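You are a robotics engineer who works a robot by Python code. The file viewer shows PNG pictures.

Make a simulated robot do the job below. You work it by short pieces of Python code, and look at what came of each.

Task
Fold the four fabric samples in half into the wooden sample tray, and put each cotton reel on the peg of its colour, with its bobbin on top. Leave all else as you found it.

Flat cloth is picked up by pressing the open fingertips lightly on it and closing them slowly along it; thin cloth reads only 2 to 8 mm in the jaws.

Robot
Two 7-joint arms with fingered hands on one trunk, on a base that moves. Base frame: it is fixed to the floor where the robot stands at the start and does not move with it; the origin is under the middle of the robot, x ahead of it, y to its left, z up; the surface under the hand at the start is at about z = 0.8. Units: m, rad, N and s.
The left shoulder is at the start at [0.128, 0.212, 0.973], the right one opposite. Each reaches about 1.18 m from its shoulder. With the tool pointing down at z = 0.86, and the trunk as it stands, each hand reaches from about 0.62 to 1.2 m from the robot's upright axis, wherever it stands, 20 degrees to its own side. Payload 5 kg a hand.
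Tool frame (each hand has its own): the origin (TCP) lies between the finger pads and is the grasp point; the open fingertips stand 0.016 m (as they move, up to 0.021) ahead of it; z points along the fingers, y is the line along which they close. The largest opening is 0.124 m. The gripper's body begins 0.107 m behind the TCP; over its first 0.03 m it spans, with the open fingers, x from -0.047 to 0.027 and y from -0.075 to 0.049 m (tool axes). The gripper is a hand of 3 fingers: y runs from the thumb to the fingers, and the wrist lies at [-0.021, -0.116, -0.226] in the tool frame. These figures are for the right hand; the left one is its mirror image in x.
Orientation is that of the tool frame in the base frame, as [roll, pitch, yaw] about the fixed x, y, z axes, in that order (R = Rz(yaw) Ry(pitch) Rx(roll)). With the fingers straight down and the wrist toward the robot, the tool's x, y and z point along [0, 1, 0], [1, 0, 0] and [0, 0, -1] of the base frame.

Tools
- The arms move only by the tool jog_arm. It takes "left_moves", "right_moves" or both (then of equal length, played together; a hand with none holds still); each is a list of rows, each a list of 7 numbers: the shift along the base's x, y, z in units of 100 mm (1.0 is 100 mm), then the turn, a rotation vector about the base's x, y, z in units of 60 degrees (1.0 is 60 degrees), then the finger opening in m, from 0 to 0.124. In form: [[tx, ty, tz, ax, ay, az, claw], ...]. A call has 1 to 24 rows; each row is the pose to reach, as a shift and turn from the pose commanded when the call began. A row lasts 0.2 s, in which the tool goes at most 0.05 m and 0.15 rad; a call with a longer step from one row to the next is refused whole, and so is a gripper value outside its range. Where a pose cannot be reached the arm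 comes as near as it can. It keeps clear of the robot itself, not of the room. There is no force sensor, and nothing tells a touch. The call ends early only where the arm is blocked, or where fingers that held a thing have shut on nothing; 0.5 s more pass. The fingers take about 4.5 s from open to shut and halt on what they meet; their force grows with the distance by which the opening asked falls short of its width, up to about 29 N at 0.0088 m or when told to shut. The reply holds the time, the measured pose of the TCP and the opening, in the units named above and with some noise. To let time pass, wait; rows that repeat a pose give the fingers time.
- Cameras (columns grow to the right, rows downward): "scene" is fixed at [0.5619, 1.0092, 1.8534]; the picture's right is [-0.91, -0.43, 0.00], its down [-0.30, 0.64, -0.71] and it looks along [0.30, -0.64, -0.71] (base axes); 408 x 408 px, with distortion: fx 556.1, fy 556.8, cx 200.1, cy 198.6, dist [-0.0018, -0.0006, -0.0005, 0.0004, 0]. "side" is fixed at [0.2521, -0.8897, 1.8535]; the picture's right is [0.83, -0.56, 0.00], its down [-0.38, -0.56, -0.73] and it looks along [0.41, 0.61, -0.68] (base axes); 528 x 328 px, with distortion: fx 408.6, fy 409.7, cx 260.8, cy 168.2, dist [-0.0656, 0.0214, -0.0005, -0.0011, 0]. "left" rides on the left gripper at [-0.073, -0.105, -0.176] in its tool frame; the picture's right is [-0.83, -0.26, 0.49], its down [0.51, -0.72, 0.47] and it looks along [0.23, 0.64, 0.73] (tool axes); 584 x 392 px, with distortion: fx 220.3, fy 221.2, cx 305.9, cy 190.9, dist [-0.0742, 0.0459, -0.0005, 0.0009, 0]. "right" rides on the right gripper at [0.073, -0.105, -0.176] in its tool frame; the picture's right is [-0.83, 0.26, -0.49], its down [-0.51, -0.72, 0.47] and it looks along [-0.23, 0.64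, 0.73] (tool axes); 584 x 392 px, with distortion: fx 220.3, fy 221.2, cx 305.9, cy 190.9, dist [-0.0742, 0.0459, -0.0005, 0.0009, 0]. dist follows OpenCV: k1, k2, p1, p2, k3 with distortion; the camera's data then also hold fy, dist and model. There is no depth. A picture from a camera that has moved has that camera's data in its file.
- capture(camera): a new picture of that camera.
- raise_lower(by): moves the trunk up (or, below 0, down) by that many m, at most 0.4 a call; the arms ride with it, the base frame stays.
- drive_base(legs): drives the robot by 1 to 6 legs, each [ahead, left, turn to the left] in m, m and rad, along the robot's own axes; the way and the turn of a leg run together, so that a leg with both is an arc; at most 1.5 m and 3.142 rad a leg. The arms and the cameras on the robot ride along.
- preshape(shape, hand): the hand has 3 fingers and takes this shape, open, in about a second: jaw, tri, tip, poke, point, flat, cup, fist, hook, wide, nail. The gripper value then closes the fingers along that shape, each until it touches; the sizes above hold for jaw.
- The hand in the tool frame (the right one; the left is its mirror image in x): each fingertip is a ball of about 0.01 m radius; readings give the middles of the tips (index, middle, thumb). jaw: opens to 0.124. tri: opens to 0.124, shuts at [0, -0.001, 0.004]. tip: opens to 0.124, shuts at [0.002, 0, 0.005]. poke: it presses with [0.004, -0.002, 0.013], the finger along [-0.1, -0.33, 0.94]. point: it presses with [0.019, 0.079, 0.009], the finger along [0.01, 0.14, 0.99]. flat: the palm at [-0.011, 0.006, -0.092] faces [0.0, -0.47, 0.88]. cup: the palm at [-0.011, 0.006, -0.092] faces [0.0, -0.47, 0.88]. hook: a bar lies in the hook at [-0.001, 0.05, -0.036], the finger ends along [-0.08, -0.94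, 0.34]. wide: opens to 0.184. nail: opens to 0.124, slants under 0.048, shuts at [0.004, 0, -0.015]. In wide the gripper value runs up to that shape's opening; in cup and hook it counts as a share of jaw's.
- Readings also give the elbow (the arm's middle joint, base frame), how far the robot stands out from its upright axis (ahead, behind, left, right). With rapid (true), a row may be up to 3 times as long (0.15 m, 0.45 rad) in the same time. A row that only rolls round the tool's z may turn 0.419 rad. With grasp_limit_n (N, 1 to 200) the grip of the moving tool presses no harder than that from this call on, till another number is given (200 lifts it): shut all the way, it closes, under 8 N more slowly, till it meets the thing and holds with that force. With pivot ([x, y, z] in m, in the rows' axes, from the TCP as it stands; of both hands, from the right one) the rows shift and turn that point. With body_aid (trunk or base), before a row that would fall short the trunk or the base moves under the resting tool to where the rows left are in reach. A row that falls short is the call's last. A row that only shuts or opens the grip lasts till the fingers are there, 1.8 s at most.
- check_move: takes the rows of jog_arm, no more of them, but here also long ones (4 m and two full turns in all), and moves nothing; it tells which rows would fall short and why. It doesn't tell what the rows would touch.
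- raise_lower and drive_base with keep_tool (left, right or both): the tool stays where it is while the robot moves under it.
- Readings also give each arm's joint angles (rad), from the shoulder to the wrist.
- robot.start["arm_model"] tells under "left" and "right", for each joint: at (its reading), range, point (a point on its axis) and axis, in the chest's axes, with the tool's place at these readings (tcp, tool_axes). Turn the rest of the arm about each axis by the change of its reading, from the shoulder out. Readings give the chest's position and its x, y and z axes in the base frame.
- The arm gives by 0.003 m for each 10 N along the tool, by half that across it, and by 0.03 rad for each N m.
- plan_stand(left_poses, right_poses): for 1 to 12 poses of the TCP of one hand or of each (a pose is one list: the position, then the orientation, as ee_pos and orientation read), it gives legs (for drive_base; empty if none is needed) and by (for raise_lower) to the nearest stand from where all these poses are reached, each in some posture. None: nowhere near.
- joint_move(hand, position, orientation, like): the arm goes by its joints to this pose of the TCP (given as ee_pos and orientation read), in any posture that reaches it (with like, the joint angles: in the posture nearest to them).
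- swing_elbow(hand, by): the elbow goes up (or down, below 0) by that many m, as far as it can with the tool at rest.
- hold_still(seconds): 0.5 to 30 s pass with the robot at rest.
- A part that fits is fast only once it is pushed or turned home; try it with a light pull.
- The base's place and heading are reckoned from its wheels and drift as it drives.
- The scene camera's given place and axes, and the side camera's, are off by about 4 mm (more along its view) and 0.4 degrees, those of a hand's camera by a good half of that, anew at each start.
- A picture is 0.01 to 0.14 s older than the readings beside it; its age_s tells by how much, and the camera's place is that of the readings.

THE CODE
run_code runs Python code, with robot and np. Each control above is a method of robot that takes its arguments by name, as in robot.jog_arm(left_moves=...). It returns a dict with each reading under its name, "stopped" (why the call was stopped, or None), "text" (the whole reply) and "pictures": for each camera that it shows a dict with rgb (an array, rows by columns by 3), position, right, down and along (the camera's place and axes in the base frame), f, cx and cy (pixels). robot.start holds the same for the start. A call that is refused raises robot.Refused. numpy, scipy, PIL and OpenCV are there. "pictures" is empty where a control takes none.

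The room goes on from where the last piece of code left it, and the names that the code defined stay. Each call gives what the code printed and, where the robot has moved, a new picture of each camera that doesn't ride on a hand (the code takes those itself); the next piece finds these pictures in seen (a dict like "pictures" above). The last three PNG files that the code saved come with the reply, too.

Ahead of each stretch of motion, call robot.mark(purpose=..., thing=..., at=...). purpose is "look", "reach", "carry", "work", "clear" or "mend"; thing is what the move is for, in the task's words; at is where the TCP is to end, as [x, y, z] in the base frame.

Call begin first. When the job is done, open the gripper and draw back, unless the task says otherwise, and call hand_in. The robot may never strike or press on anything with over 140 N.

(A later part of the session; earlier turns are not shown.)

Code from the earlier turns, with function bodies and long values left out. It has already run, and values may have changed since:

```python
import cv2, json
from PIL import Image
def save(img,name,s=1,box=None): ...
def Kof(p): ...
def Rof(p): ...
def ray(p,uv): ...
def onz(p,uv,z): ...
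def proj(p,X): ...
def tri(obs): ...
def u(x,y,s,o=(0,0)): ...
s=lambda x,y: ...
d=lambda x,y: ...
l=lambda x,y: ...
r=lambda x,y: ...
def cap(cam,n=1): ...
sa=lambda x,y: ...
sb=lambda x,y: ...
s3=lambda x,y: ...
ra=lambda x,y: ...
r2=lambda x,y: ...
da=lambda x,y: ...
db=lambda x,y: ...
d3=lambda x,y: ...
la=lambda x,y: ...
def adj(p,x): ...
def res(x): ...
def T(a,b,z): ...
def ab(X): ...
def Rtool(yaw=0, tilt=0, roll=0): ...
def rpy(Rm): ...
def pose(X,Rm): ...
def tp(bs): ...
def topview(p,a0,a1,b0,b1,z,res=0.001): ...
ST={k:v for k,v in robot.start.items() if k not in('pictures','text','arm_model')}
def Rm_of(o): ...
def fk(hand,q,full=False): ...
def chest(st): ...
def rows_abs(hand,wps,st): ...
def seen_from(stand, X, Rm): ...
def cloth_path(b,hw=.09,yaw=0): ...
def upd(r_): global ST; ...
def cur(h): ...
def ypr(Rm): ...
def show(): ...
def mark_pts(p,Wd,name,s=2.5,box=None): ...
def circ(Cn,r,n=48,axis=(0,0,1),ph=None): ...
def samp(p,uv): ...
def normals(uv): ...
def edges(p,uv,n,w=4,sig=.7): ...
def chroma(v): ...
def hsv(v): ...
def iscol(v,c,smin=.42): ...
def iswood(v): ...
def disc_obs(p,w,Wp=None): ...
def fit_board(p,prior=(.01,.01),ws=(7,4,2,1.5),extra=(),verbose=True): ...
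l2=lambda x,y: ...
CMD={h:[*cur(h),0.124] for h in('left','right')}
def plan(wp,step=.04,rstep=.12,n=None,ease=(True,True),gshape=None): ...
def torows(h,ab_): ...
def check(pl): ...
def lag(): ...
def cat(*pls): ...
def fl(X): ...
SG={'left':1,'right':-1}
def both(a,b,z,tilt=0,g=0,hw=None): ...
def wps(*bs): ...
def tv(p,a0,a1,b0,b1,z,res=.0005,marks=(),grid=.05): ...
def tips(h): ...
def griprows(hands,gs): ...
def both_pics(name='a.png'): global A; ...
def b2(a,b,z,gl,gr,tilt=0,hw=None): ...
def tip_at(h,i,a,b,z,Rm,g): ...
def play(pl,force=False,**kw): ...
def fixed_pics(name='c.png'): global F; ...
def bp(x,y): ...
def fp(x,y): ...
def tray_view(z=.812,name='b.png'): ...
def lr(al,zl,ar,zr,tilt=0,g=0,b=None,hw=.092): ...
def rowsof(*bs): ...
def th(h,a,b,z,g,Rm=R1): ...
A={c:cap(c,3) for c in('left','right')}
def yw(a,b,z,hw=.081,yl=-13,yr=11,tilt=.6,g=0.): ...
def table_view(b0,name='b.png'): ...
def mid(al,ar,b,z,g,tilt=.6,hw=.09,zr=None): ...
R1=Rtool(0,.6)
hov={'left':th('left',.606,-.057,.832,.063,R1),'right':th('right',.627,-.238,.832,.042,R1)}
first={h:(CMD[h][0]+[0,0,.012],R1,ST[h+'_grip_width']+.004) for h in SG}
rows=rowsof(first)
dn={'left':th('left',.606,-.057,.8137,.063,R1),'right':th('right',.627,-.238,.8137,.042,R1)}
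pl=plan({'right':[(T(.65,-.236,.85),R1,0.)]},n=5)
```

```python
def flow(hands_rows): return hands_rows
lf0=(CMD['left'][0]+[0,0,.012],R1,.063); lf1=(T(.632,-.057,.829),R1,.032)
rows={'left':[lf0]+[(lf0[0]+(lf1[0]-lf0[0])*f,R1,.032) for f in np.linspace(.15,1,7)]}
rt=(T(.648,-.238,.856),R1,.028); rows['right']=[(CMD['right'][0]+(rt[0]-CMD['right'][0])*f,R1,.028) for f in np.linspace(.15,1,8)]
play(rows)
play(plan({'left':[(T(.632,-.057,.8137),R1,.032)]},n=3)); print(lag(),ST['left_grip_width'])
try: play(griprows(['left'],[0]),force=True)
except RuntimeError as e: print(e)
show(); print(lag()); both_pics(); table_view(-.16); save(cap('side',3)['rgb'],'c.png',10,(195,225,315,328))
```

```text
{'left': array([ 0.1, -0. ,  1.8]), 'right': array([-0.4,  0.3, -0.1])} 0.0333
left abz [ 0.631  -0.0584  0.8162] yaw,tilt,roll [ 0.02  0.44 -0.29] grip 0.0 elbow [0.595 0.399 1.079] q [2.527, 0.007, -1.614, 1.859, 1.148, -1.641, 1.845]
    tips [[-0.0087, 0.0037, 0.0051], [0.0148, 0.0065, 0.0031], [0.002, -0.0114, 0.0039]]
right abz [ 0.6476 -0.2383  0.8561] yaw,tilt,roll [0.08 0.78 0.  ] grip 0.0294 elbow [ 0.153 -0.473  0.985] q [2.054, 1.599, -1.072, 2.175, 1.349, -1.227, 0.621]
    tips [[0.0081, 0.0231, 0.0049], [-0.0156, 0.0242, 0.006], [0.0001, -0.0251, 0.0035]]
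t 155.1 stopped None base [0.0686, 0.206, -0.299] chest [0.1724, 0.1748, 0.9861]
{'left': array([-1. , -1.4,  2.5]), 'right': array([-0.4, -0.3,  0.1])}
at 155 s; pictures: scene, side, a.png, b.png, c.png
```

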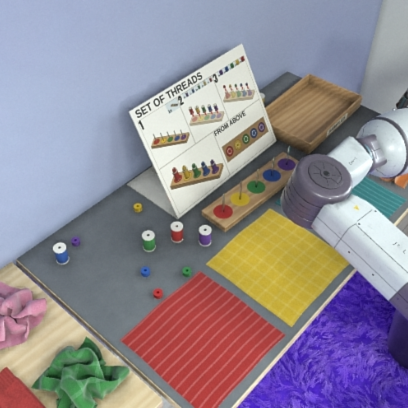

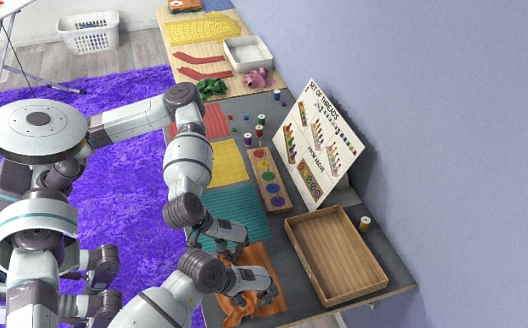

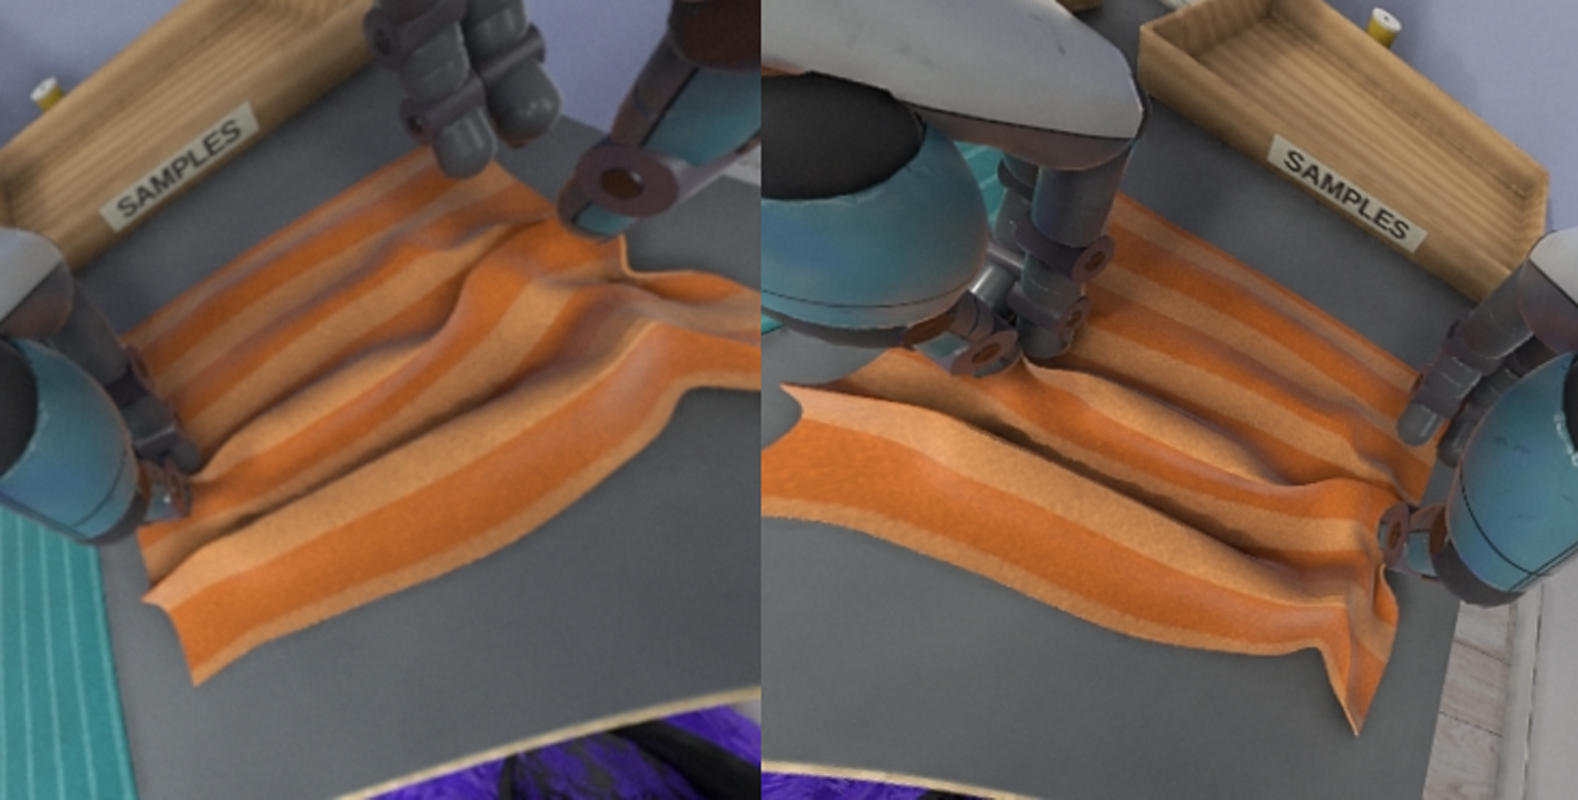

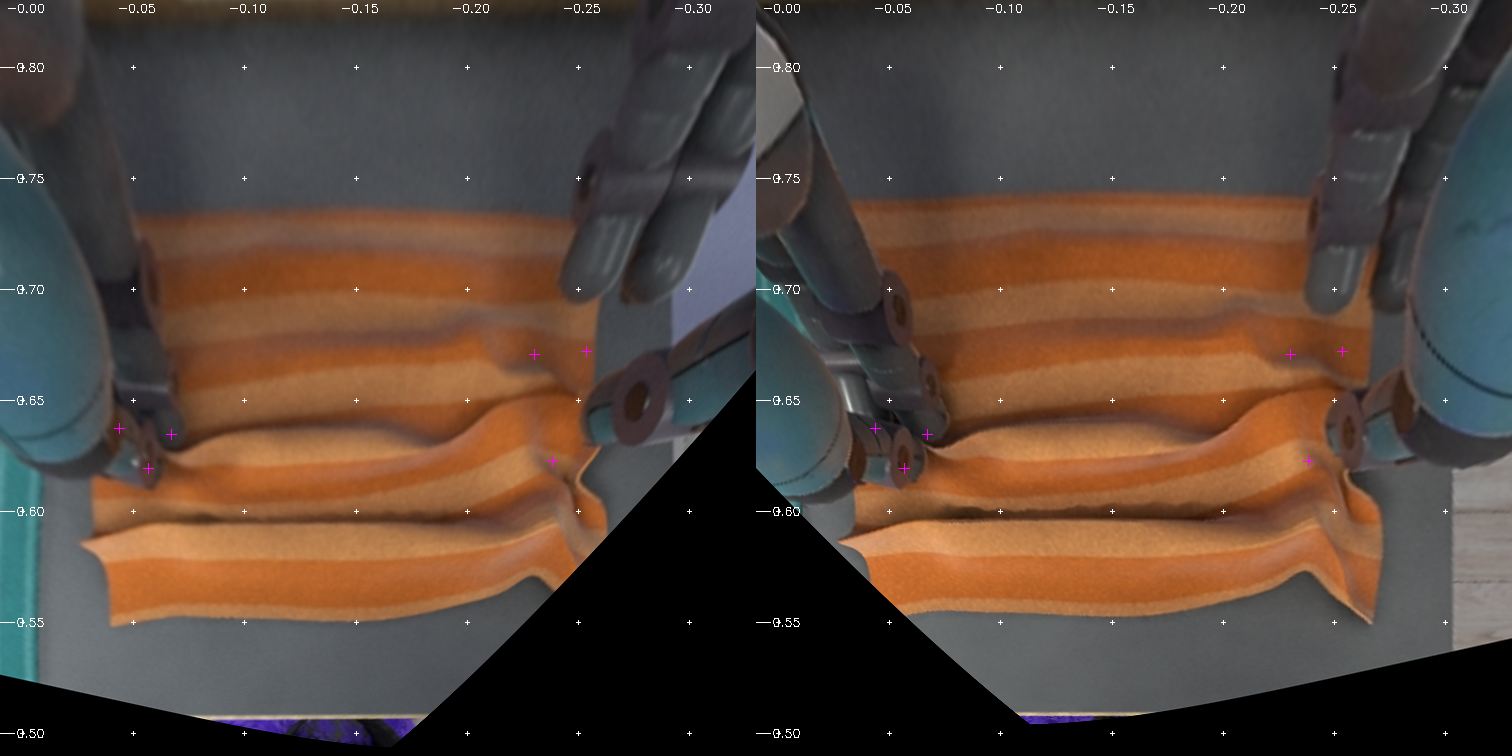

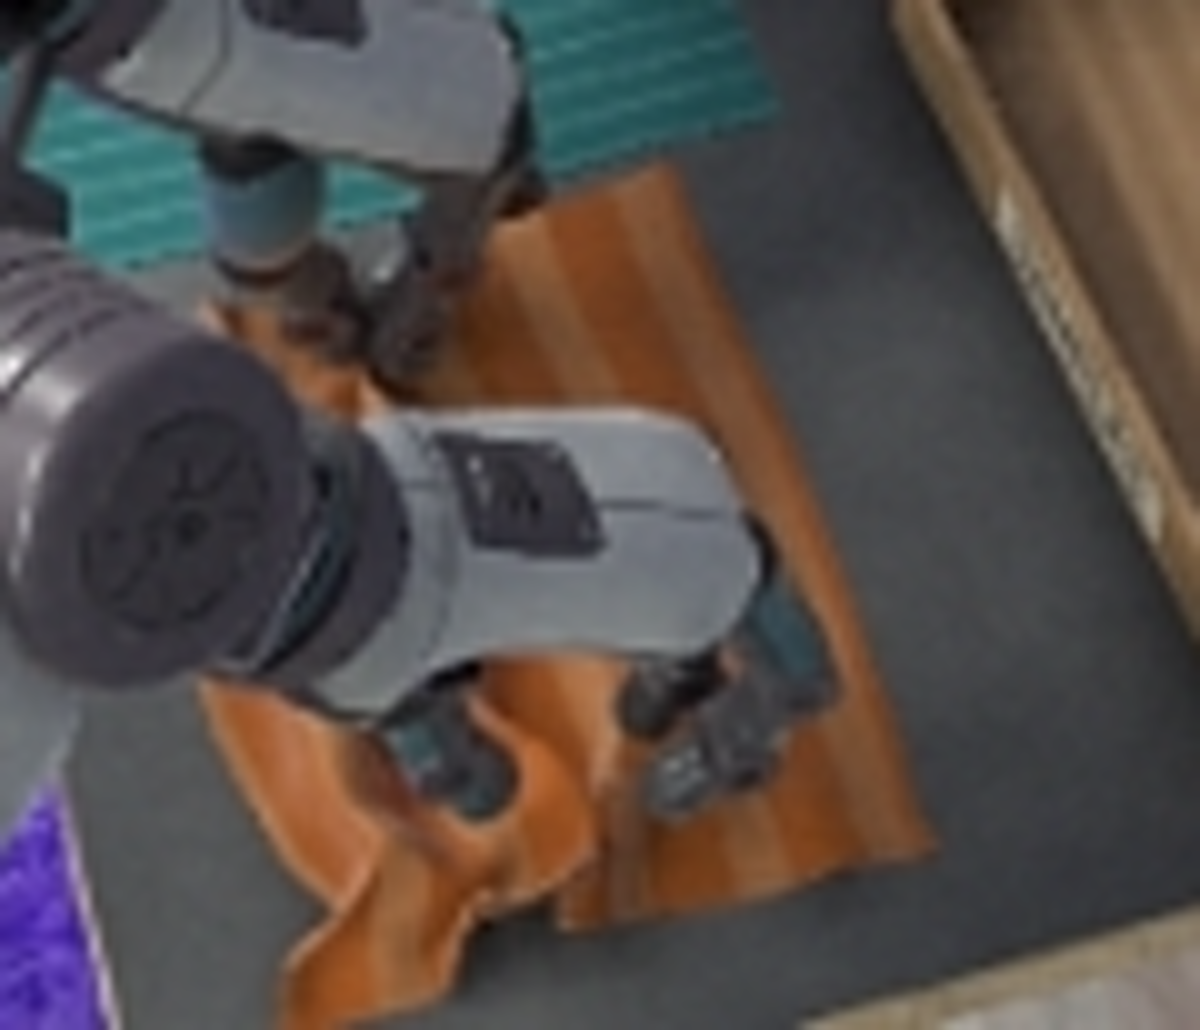

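```python
Rr=Rtool(8,.6)
pl=plan({'left':[(T(.632,-.058,.826),R1,0.),(T(.632,-.060,.838),R1,0.)],'right':[(T(.639,-.231,.846),Rr,.031),(T(.638,-.229,.8137),Rr,.031)]},n=6)
try:
    play(pl); print(lag()); both_pics('b.png')
    play(griprows(['right'],[0]),force=True)
except RuntimeError as e: print(e)
show(); print(lag()); both_pics()
```

```text
{'left': array([-0.1,  0.3, -0.3]), 'right': array([-0.1, -0.3,  2.1])}
left abz [ 0.6325 -0.0604  0.8374] yaw,tilt,roll [ 0.02  0.49 -0.11] grip 0.0 elbow [0.592 0.397 1.088] q [2.545, 0.003, -1.585, 1.843, 1.169, -1.662, 1.822]
    tips [[-0.0081, 0.0022, 0.0056], [0.015, 0.0051, 0.0031], [0.0035, -0.0104, 0.0038]]
right abz [ 0.6382 -0.2294  0.8141] yaw,tilt,roll [7.87 0.72 0.11] grip 0.0143 elbow [ 0.135 -0.473  0.988] q [1.986, 1.641, -1.112, 2.196, 1.382, -1.082, 0.489]
    tips [[0.0078, 0.0129, 0.0028], [-0.0163, 0.0124, 0.0021], [0.0008, -0.0063, -0.0006]]
t 157.7 stopped None base [0.0687, 0.2061, -0.299] chest [0.1731, 0.1749, 0.986]
{'left': array([ 0.5, -0.4, -0.6]), 'right': array([ 0.2, -0.4,  0.4])}
at 158 s; pictures: scene, side, b.png, a.png
```

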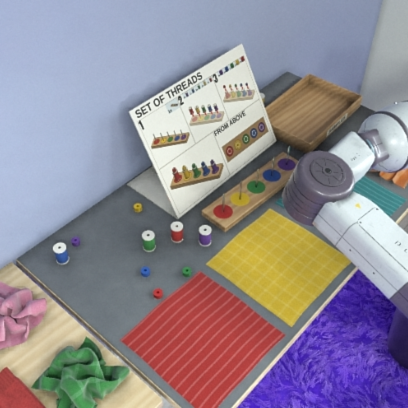

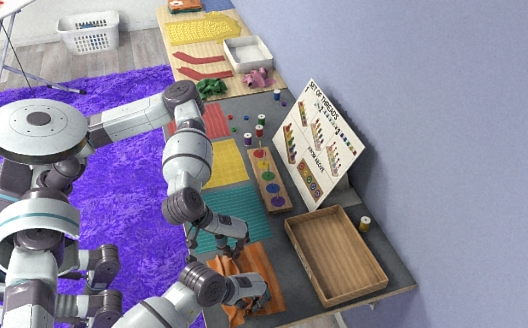

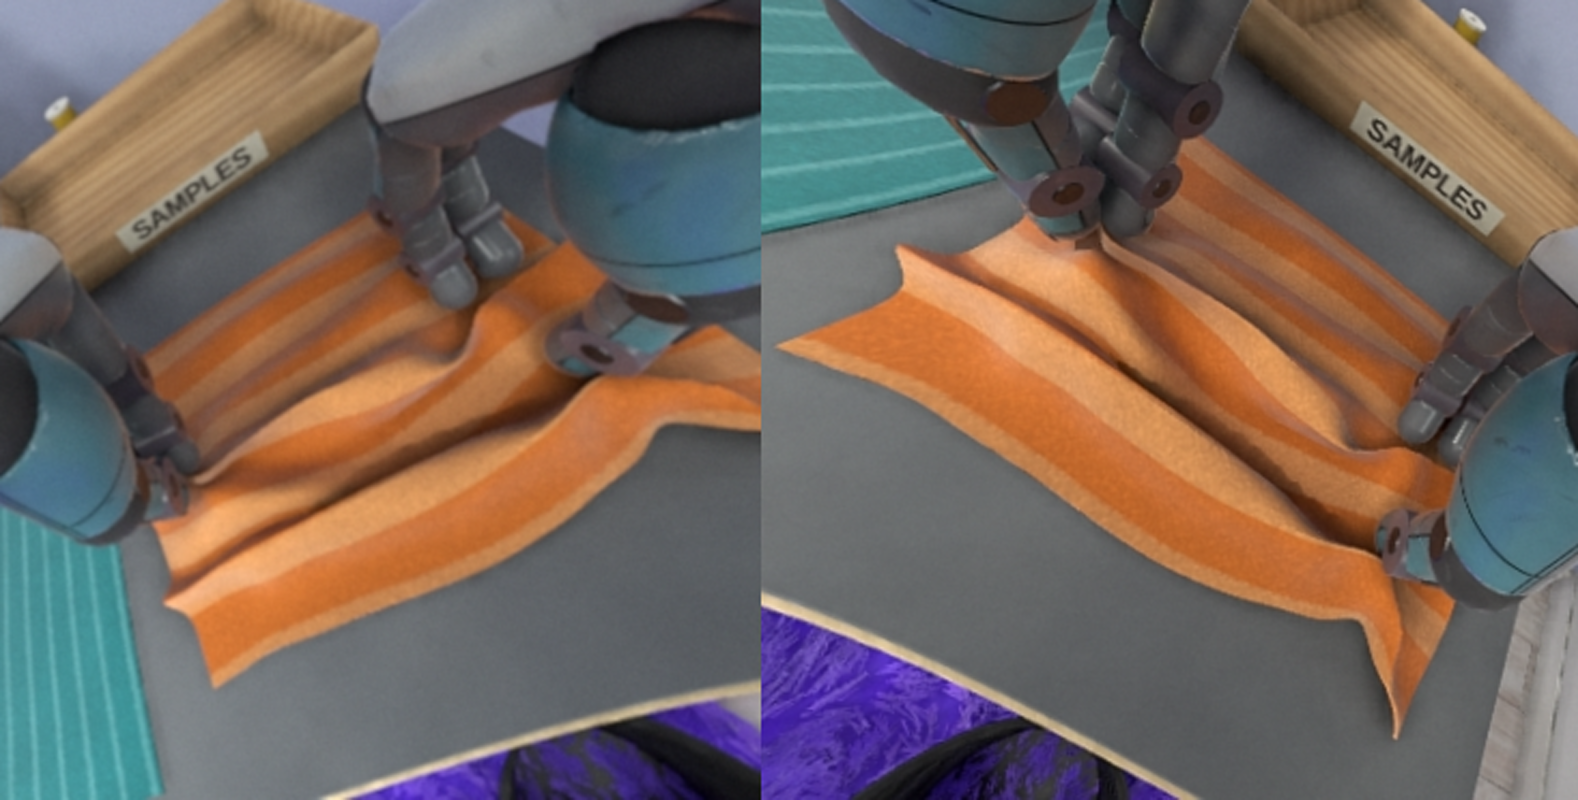

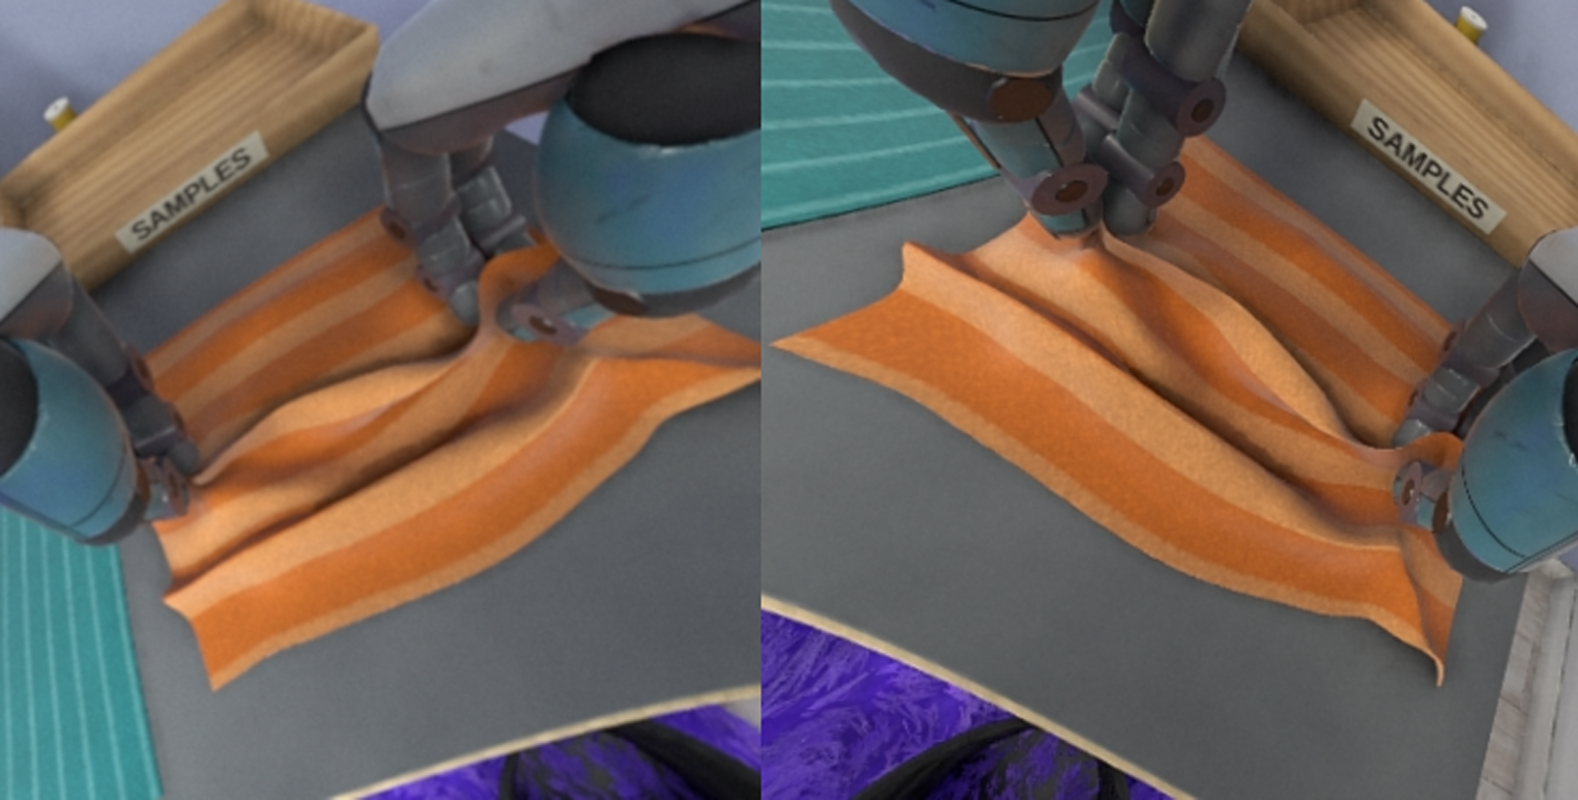

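```python
show()
both_pics()
fixed_pics()
```

```text
left abz [ 0.6325 -0.0604  0.8374] yaw,tilt,roll [ 0.02  0.49 -0.11] grip 0.0 elbow [0.592 0.397 1.088] q [2.545, 0.003, -1.585, 1.843, 1.169, -1.662, 1.822]
    tips [[-0.0081, 0.0022, 0.0056], [0.015, 0.0051, 0.0031], [0.0035, -0.0104, 0.0038]]
right abz [ 0.6382 -0.2294  0.8141] yaw,tilt,roll [7.87 0.72 0.11] grip 0.0143 elbow [ 0.135 -0.473  0.988] q [1.986, 1.641, -1.112, 2.196, 1.382, -1.082, 0.489]
    tips [[0.0078, 0.0129, 0.0028], [-0.0163, 0.0124, 0.0021], [0.0008, -0.0063, -0.0006]]
t 157.7 stopped None base [0.0687, 0.2061, -0.299] chest [0.1731, 0.1749, 0.986]
at 159 s; pictures: a.png, c.png
```

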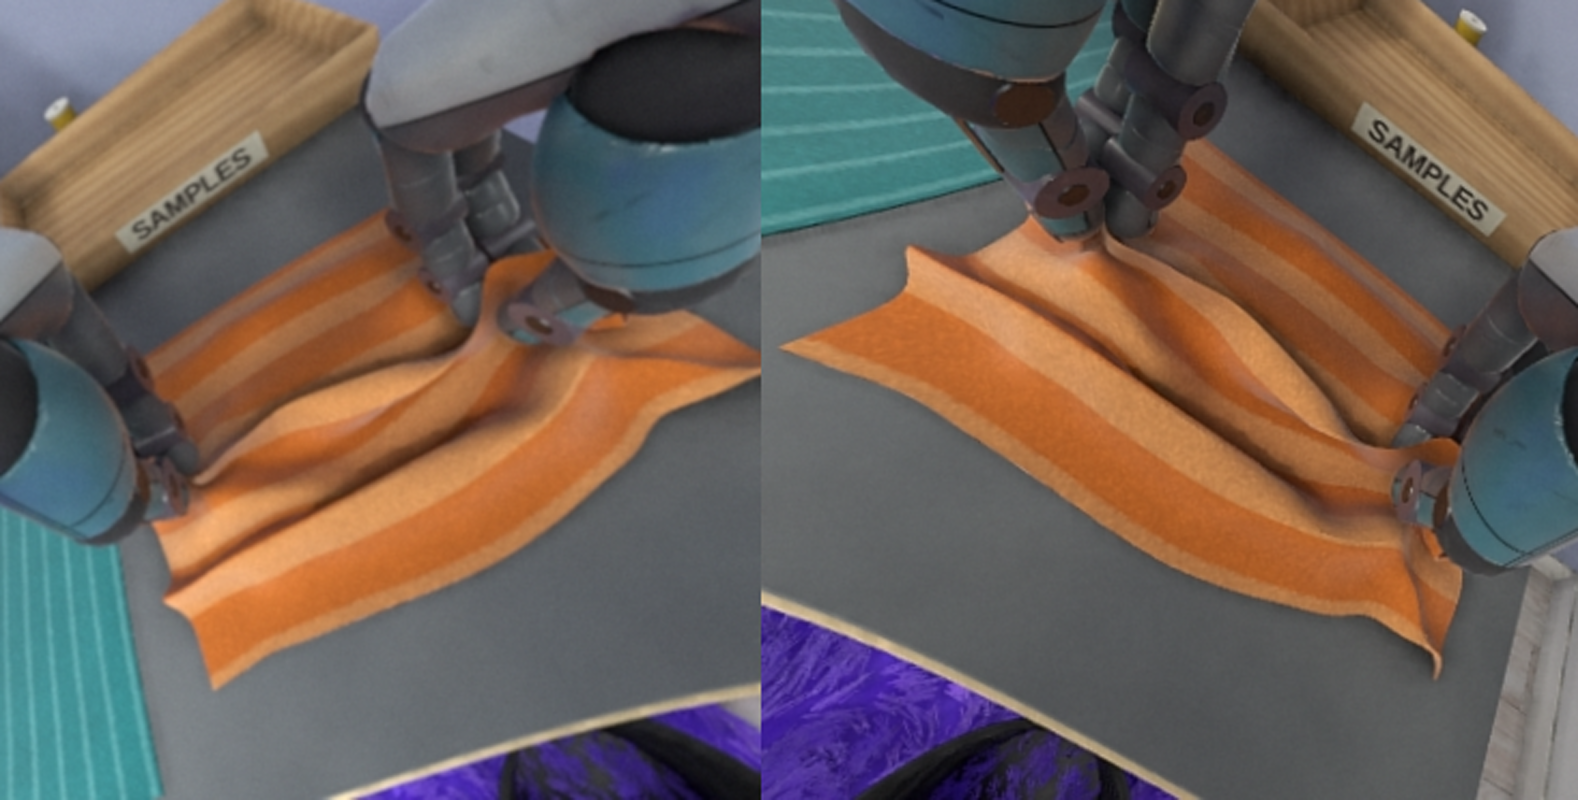

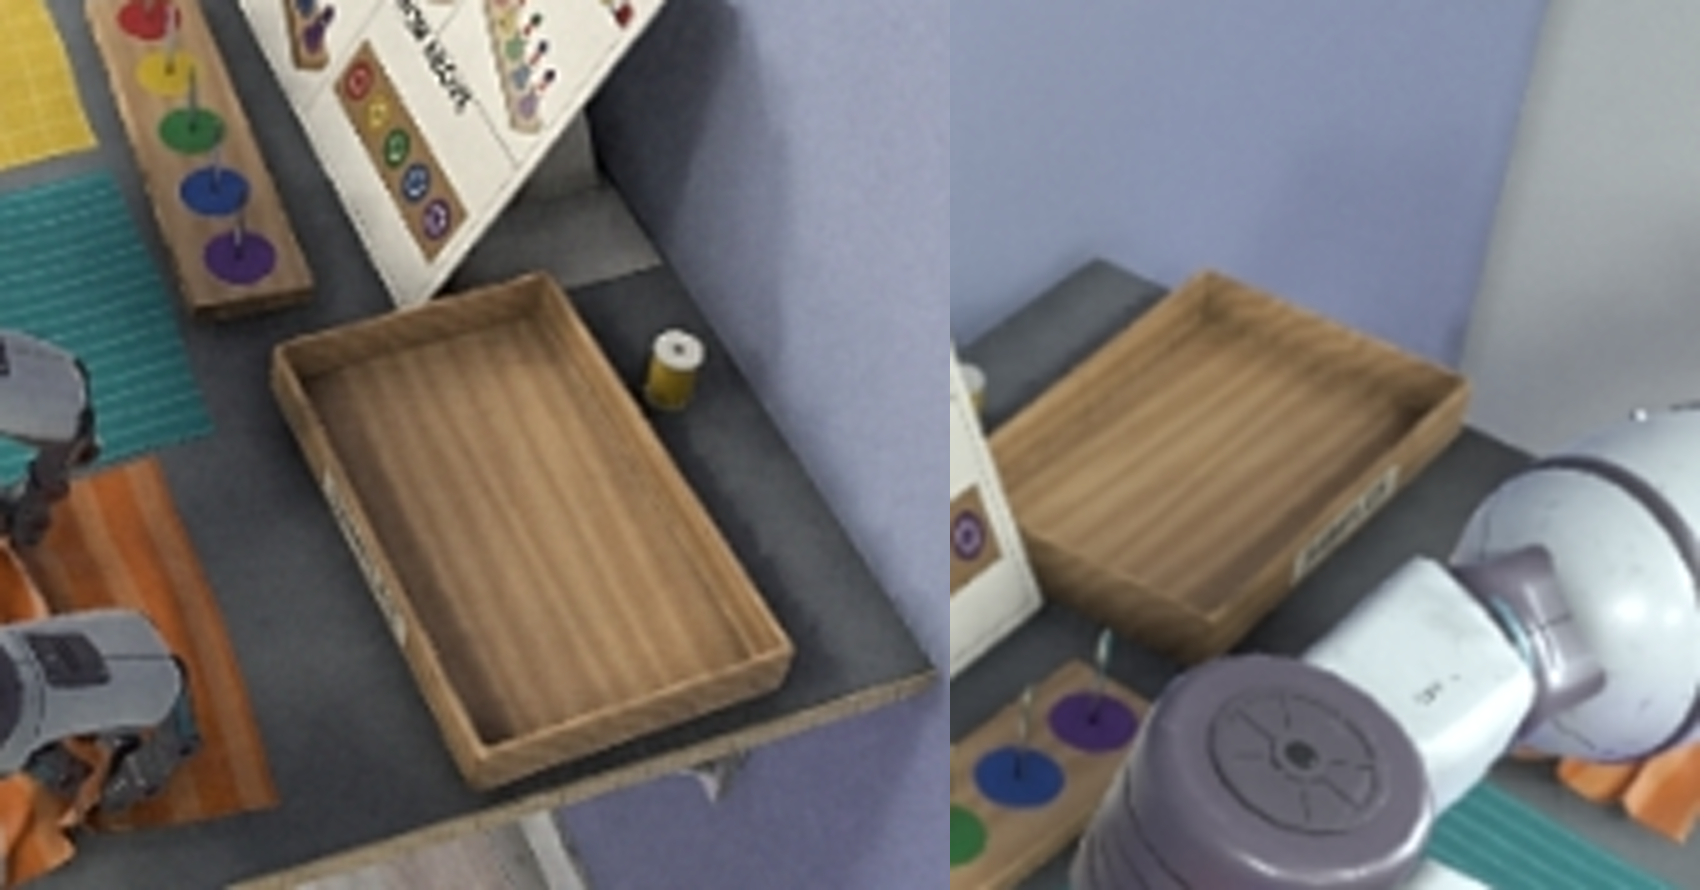

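```python
print({h:(ab(CMD[h][0]).round(4),CMD[h][2]) for h in CMD})
robot.mark(purpose='carry',thing='orange fabric sample',at=list(T(.636,-.227,.838)))
pl={'right':[(T(.638,-.229,z),Rr,0.) for z in (.8155,.817,.8185,.822,.828,.834,.838)]}
try: play(pl)
except RuntimeError as e: print(e)
show(); both_pics()
```

```text
{'left': (array([ 0.632, -0.06 ,  0.838]), 0.0), 'right': (array([ 0.638 , -0.229 ,  0.8137]), 0.0)}
left abz [ 0.6325 -0.0605  0.8372] yaw,tilt,roll [ 0.02  0.49 -0.11] grip 0.0 elbow [0.592 0.397 1.088] q [2.545, 0.003, -1.585, 1.843, 1.169, -1.662, 1.822]
    tips [[-0.0081, 0.0022, 0.0056], [0.015, 0.0051, 0.0031], [0.0035, -0.0104, 0.0038]]
right abz [ 0.6376 -0.2293  0.8374] yaw,tilt,roll [7.87 0.61 0.11] grip 0.0024 elbow [ 0.138 -0.473  0.988] q [2.004, 1.632, -1.07, 2.187, 1.417, -1.133, 0.478]
    tips [[0.0052, 0.0129, 0.0045], [-0.0155, 0.0074, 0.003], [0.0002, -0.0062, 0.0]]
t 160.8 stopped None base [0.0687, 0.2061, -0.299] chest [0.1731, 0.1748, 0.986]
at 161 s; pictures: scene, side, a.png
```

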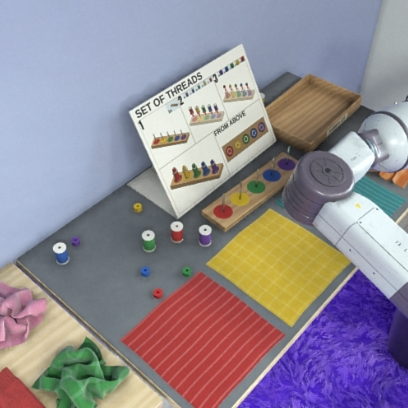

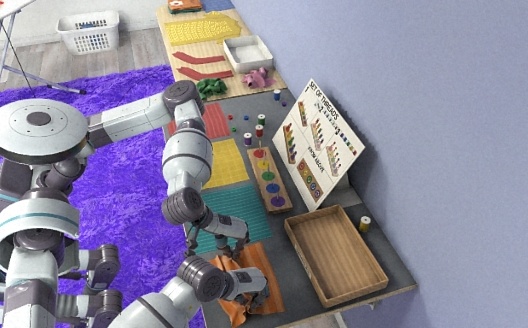

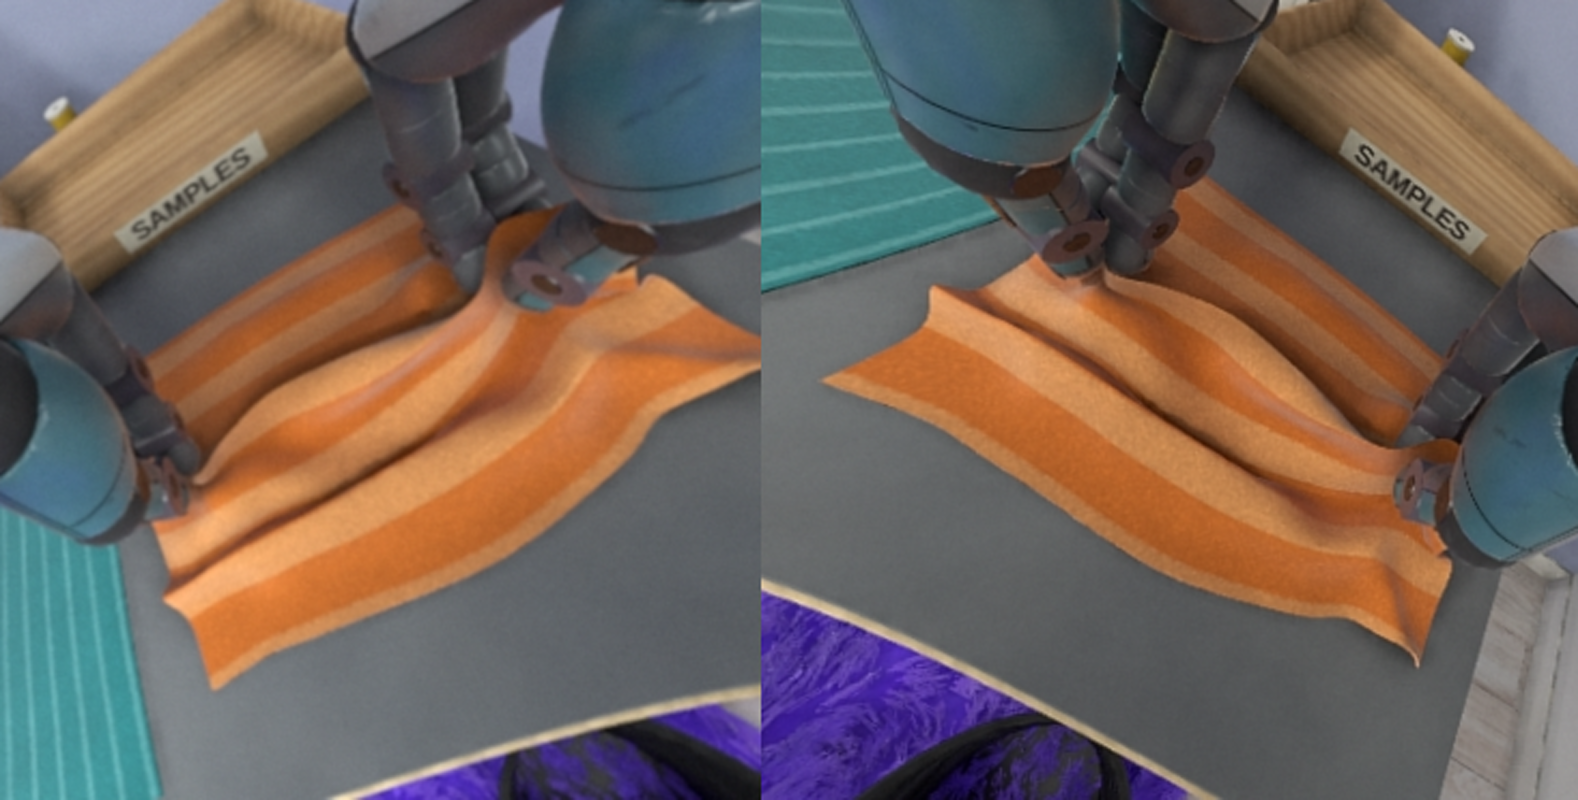

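```python
def dd(a,db,z,tilt=.6,g=0.): return {'left':(T(a-.002,-.060+db,z),Rtool(0,tilt),g),'right':(T(a+.002,-.228+db,z),Rtool(8,tilt),g)}
robot.mark(purpose='carry',thing='orange fabric sample',at=list(T(.76,-.13,.995)))
pl=plan(wps(dd(.637,0,.89),dd(.67,.005,.96),dd(.76,.014,.995)),step=.02)
print(len(pl['left']))
try: play(pl)
except RuntimeError as e: print(e)
show(); both_pics(); fixed_pics()
```

```text
14
left abz [ 0.7583 -0.0469  0.994 ] yaw,tilt,roll [-0.09  0.38 -0.11] grip 0.0 elbow [0.574 0.407 1.147] q [2.67, 0.024, -1.471, 1.48, 1.279, -1.628, 1.429]
    tips [[-0.0081, 0.0022, 0.0056], [0.015, 0.0051, 0.0031], [0.0035, -0.0104, 0.0038]]
right abz [ 0.762  -0.2138  0.9948] yaw,tilt,roll [ 7.87  0.72 -0.  ] grip 0.0024 elbow [ 0.322 -0.433  0.981] q [2.243, 1.225, -0.944, 1.799, 1.412, -1.529, 0.393]
    tips [[0.0052, 0.0129, 0.0045], [-0.0155, 0.0074, 0.003], [0.0002, -0.0062, 0.0]]
t 164.5 stopped None base [0.0687, 0.2061, -0.299] chest [0.1735, 0.1744, 0.9843]
at 165 s; pictures: scene, side, a.png, c.png
```

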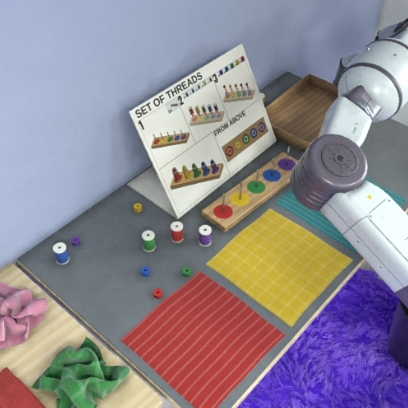

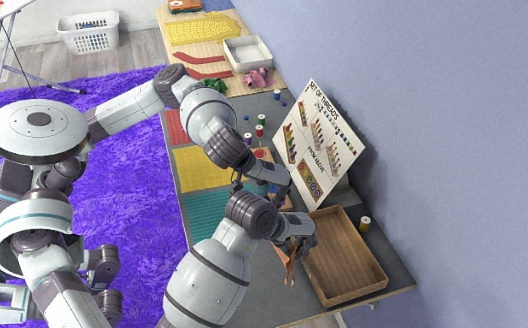

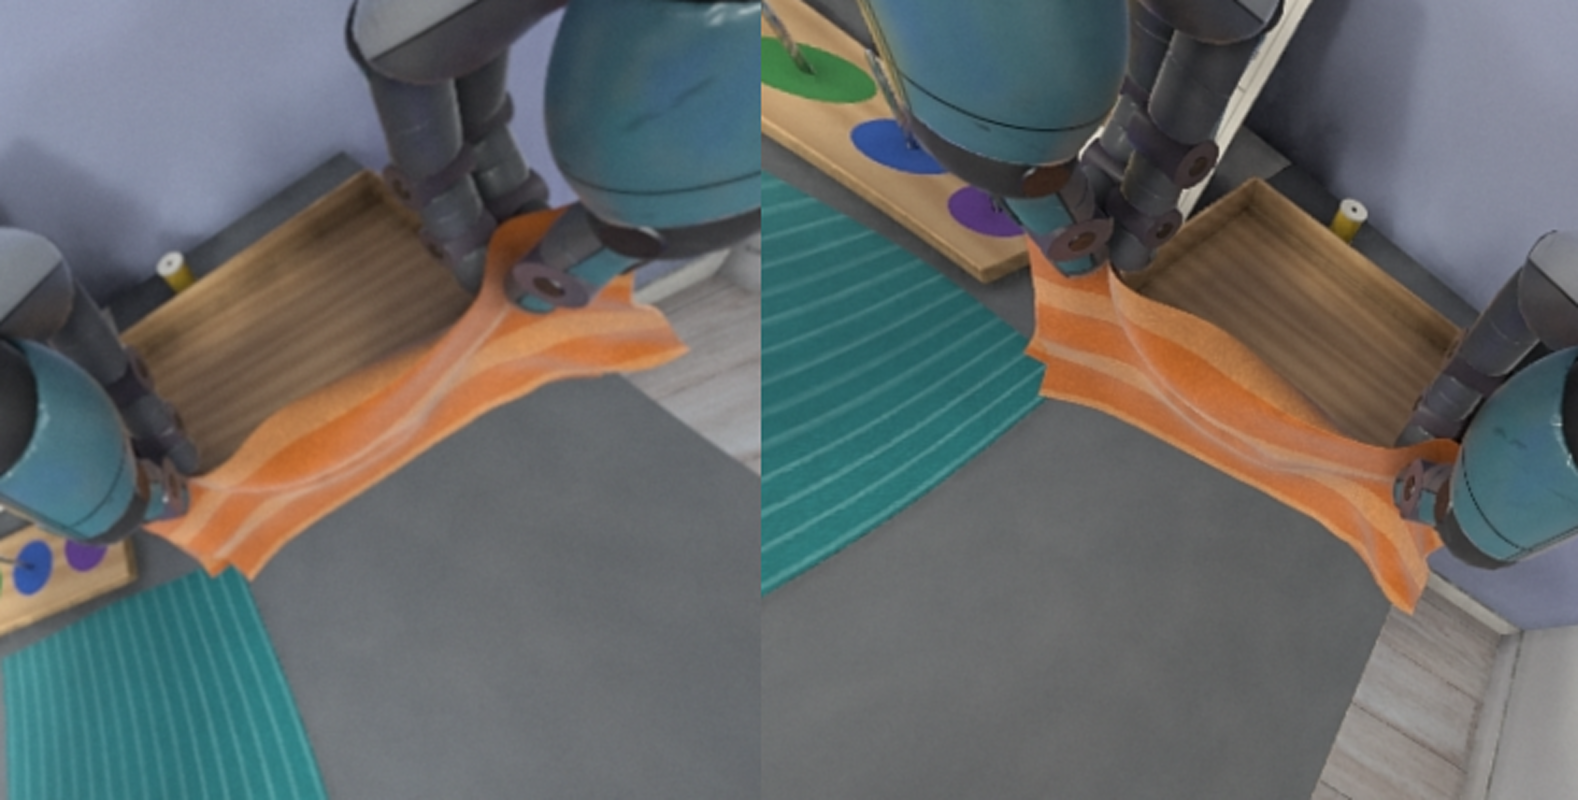

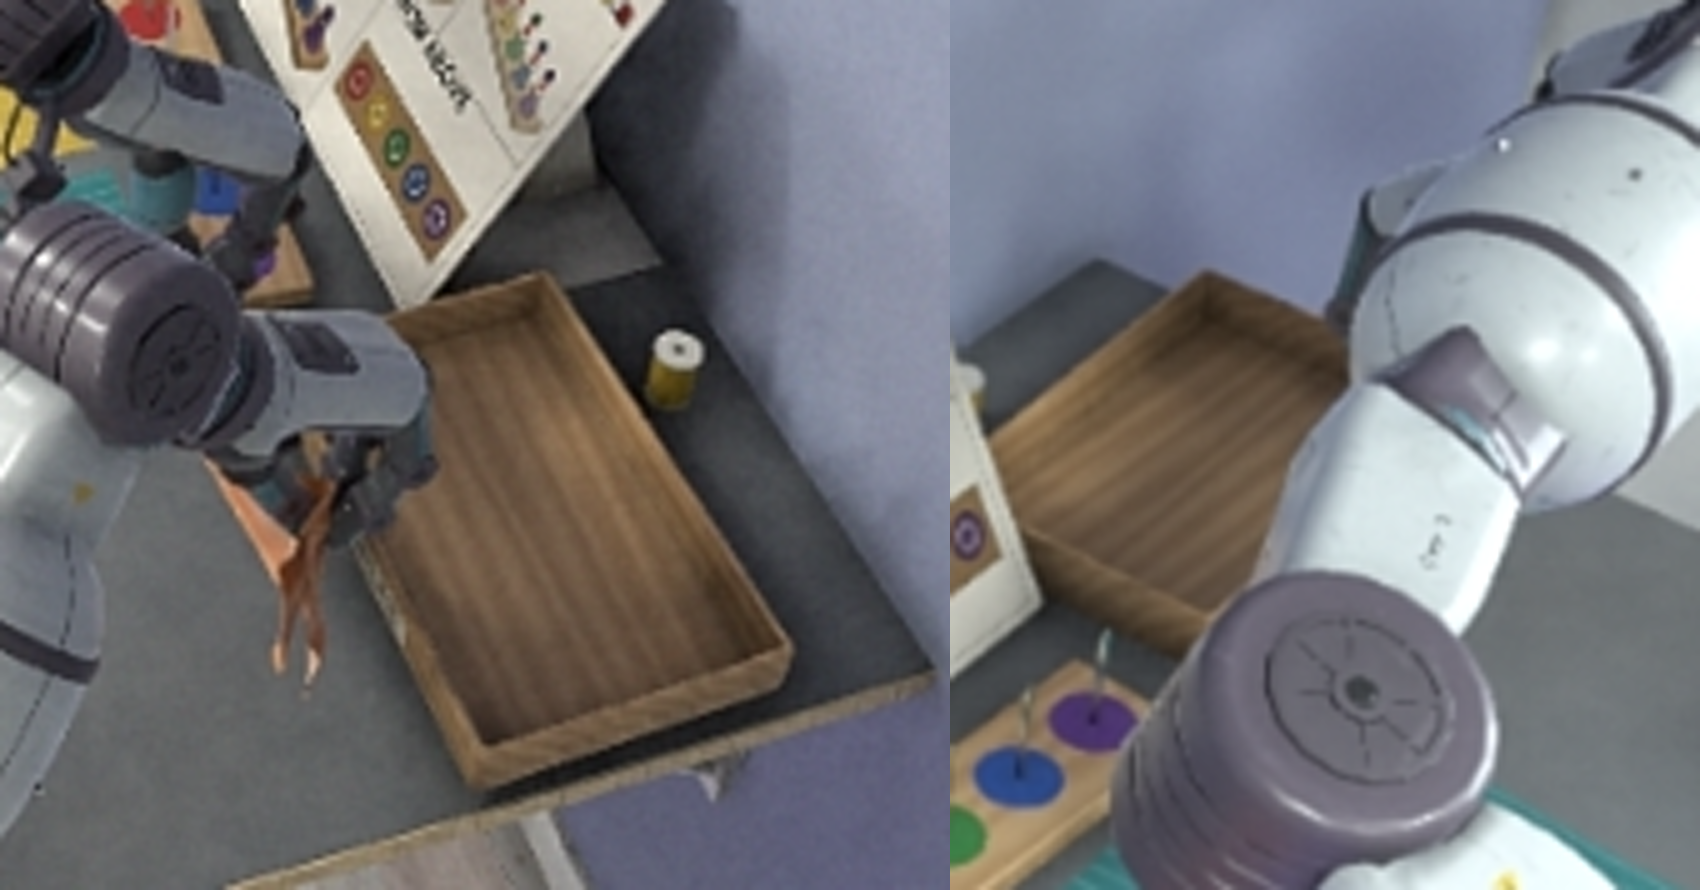

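```python
save(A['left']['rgb'],'d.png',3,(270,200,584,330)) if False else None
a=cv2.resize(A['left']['rgb'][100:310,270:584],None,fx=5,fy=5,interpolation=cv2.INTER_CUBIC); Image.fromarray(a).save('d.png')
a=cv2.resize(A['right']['rgb'][100:320,100:360],None,fx=5,fy=5,interpolation=cv2.INTER_CUBIC); Image.fromarray(a).save('e.png')
```

```text
at 165 s; pictures: d.png, e.png
```

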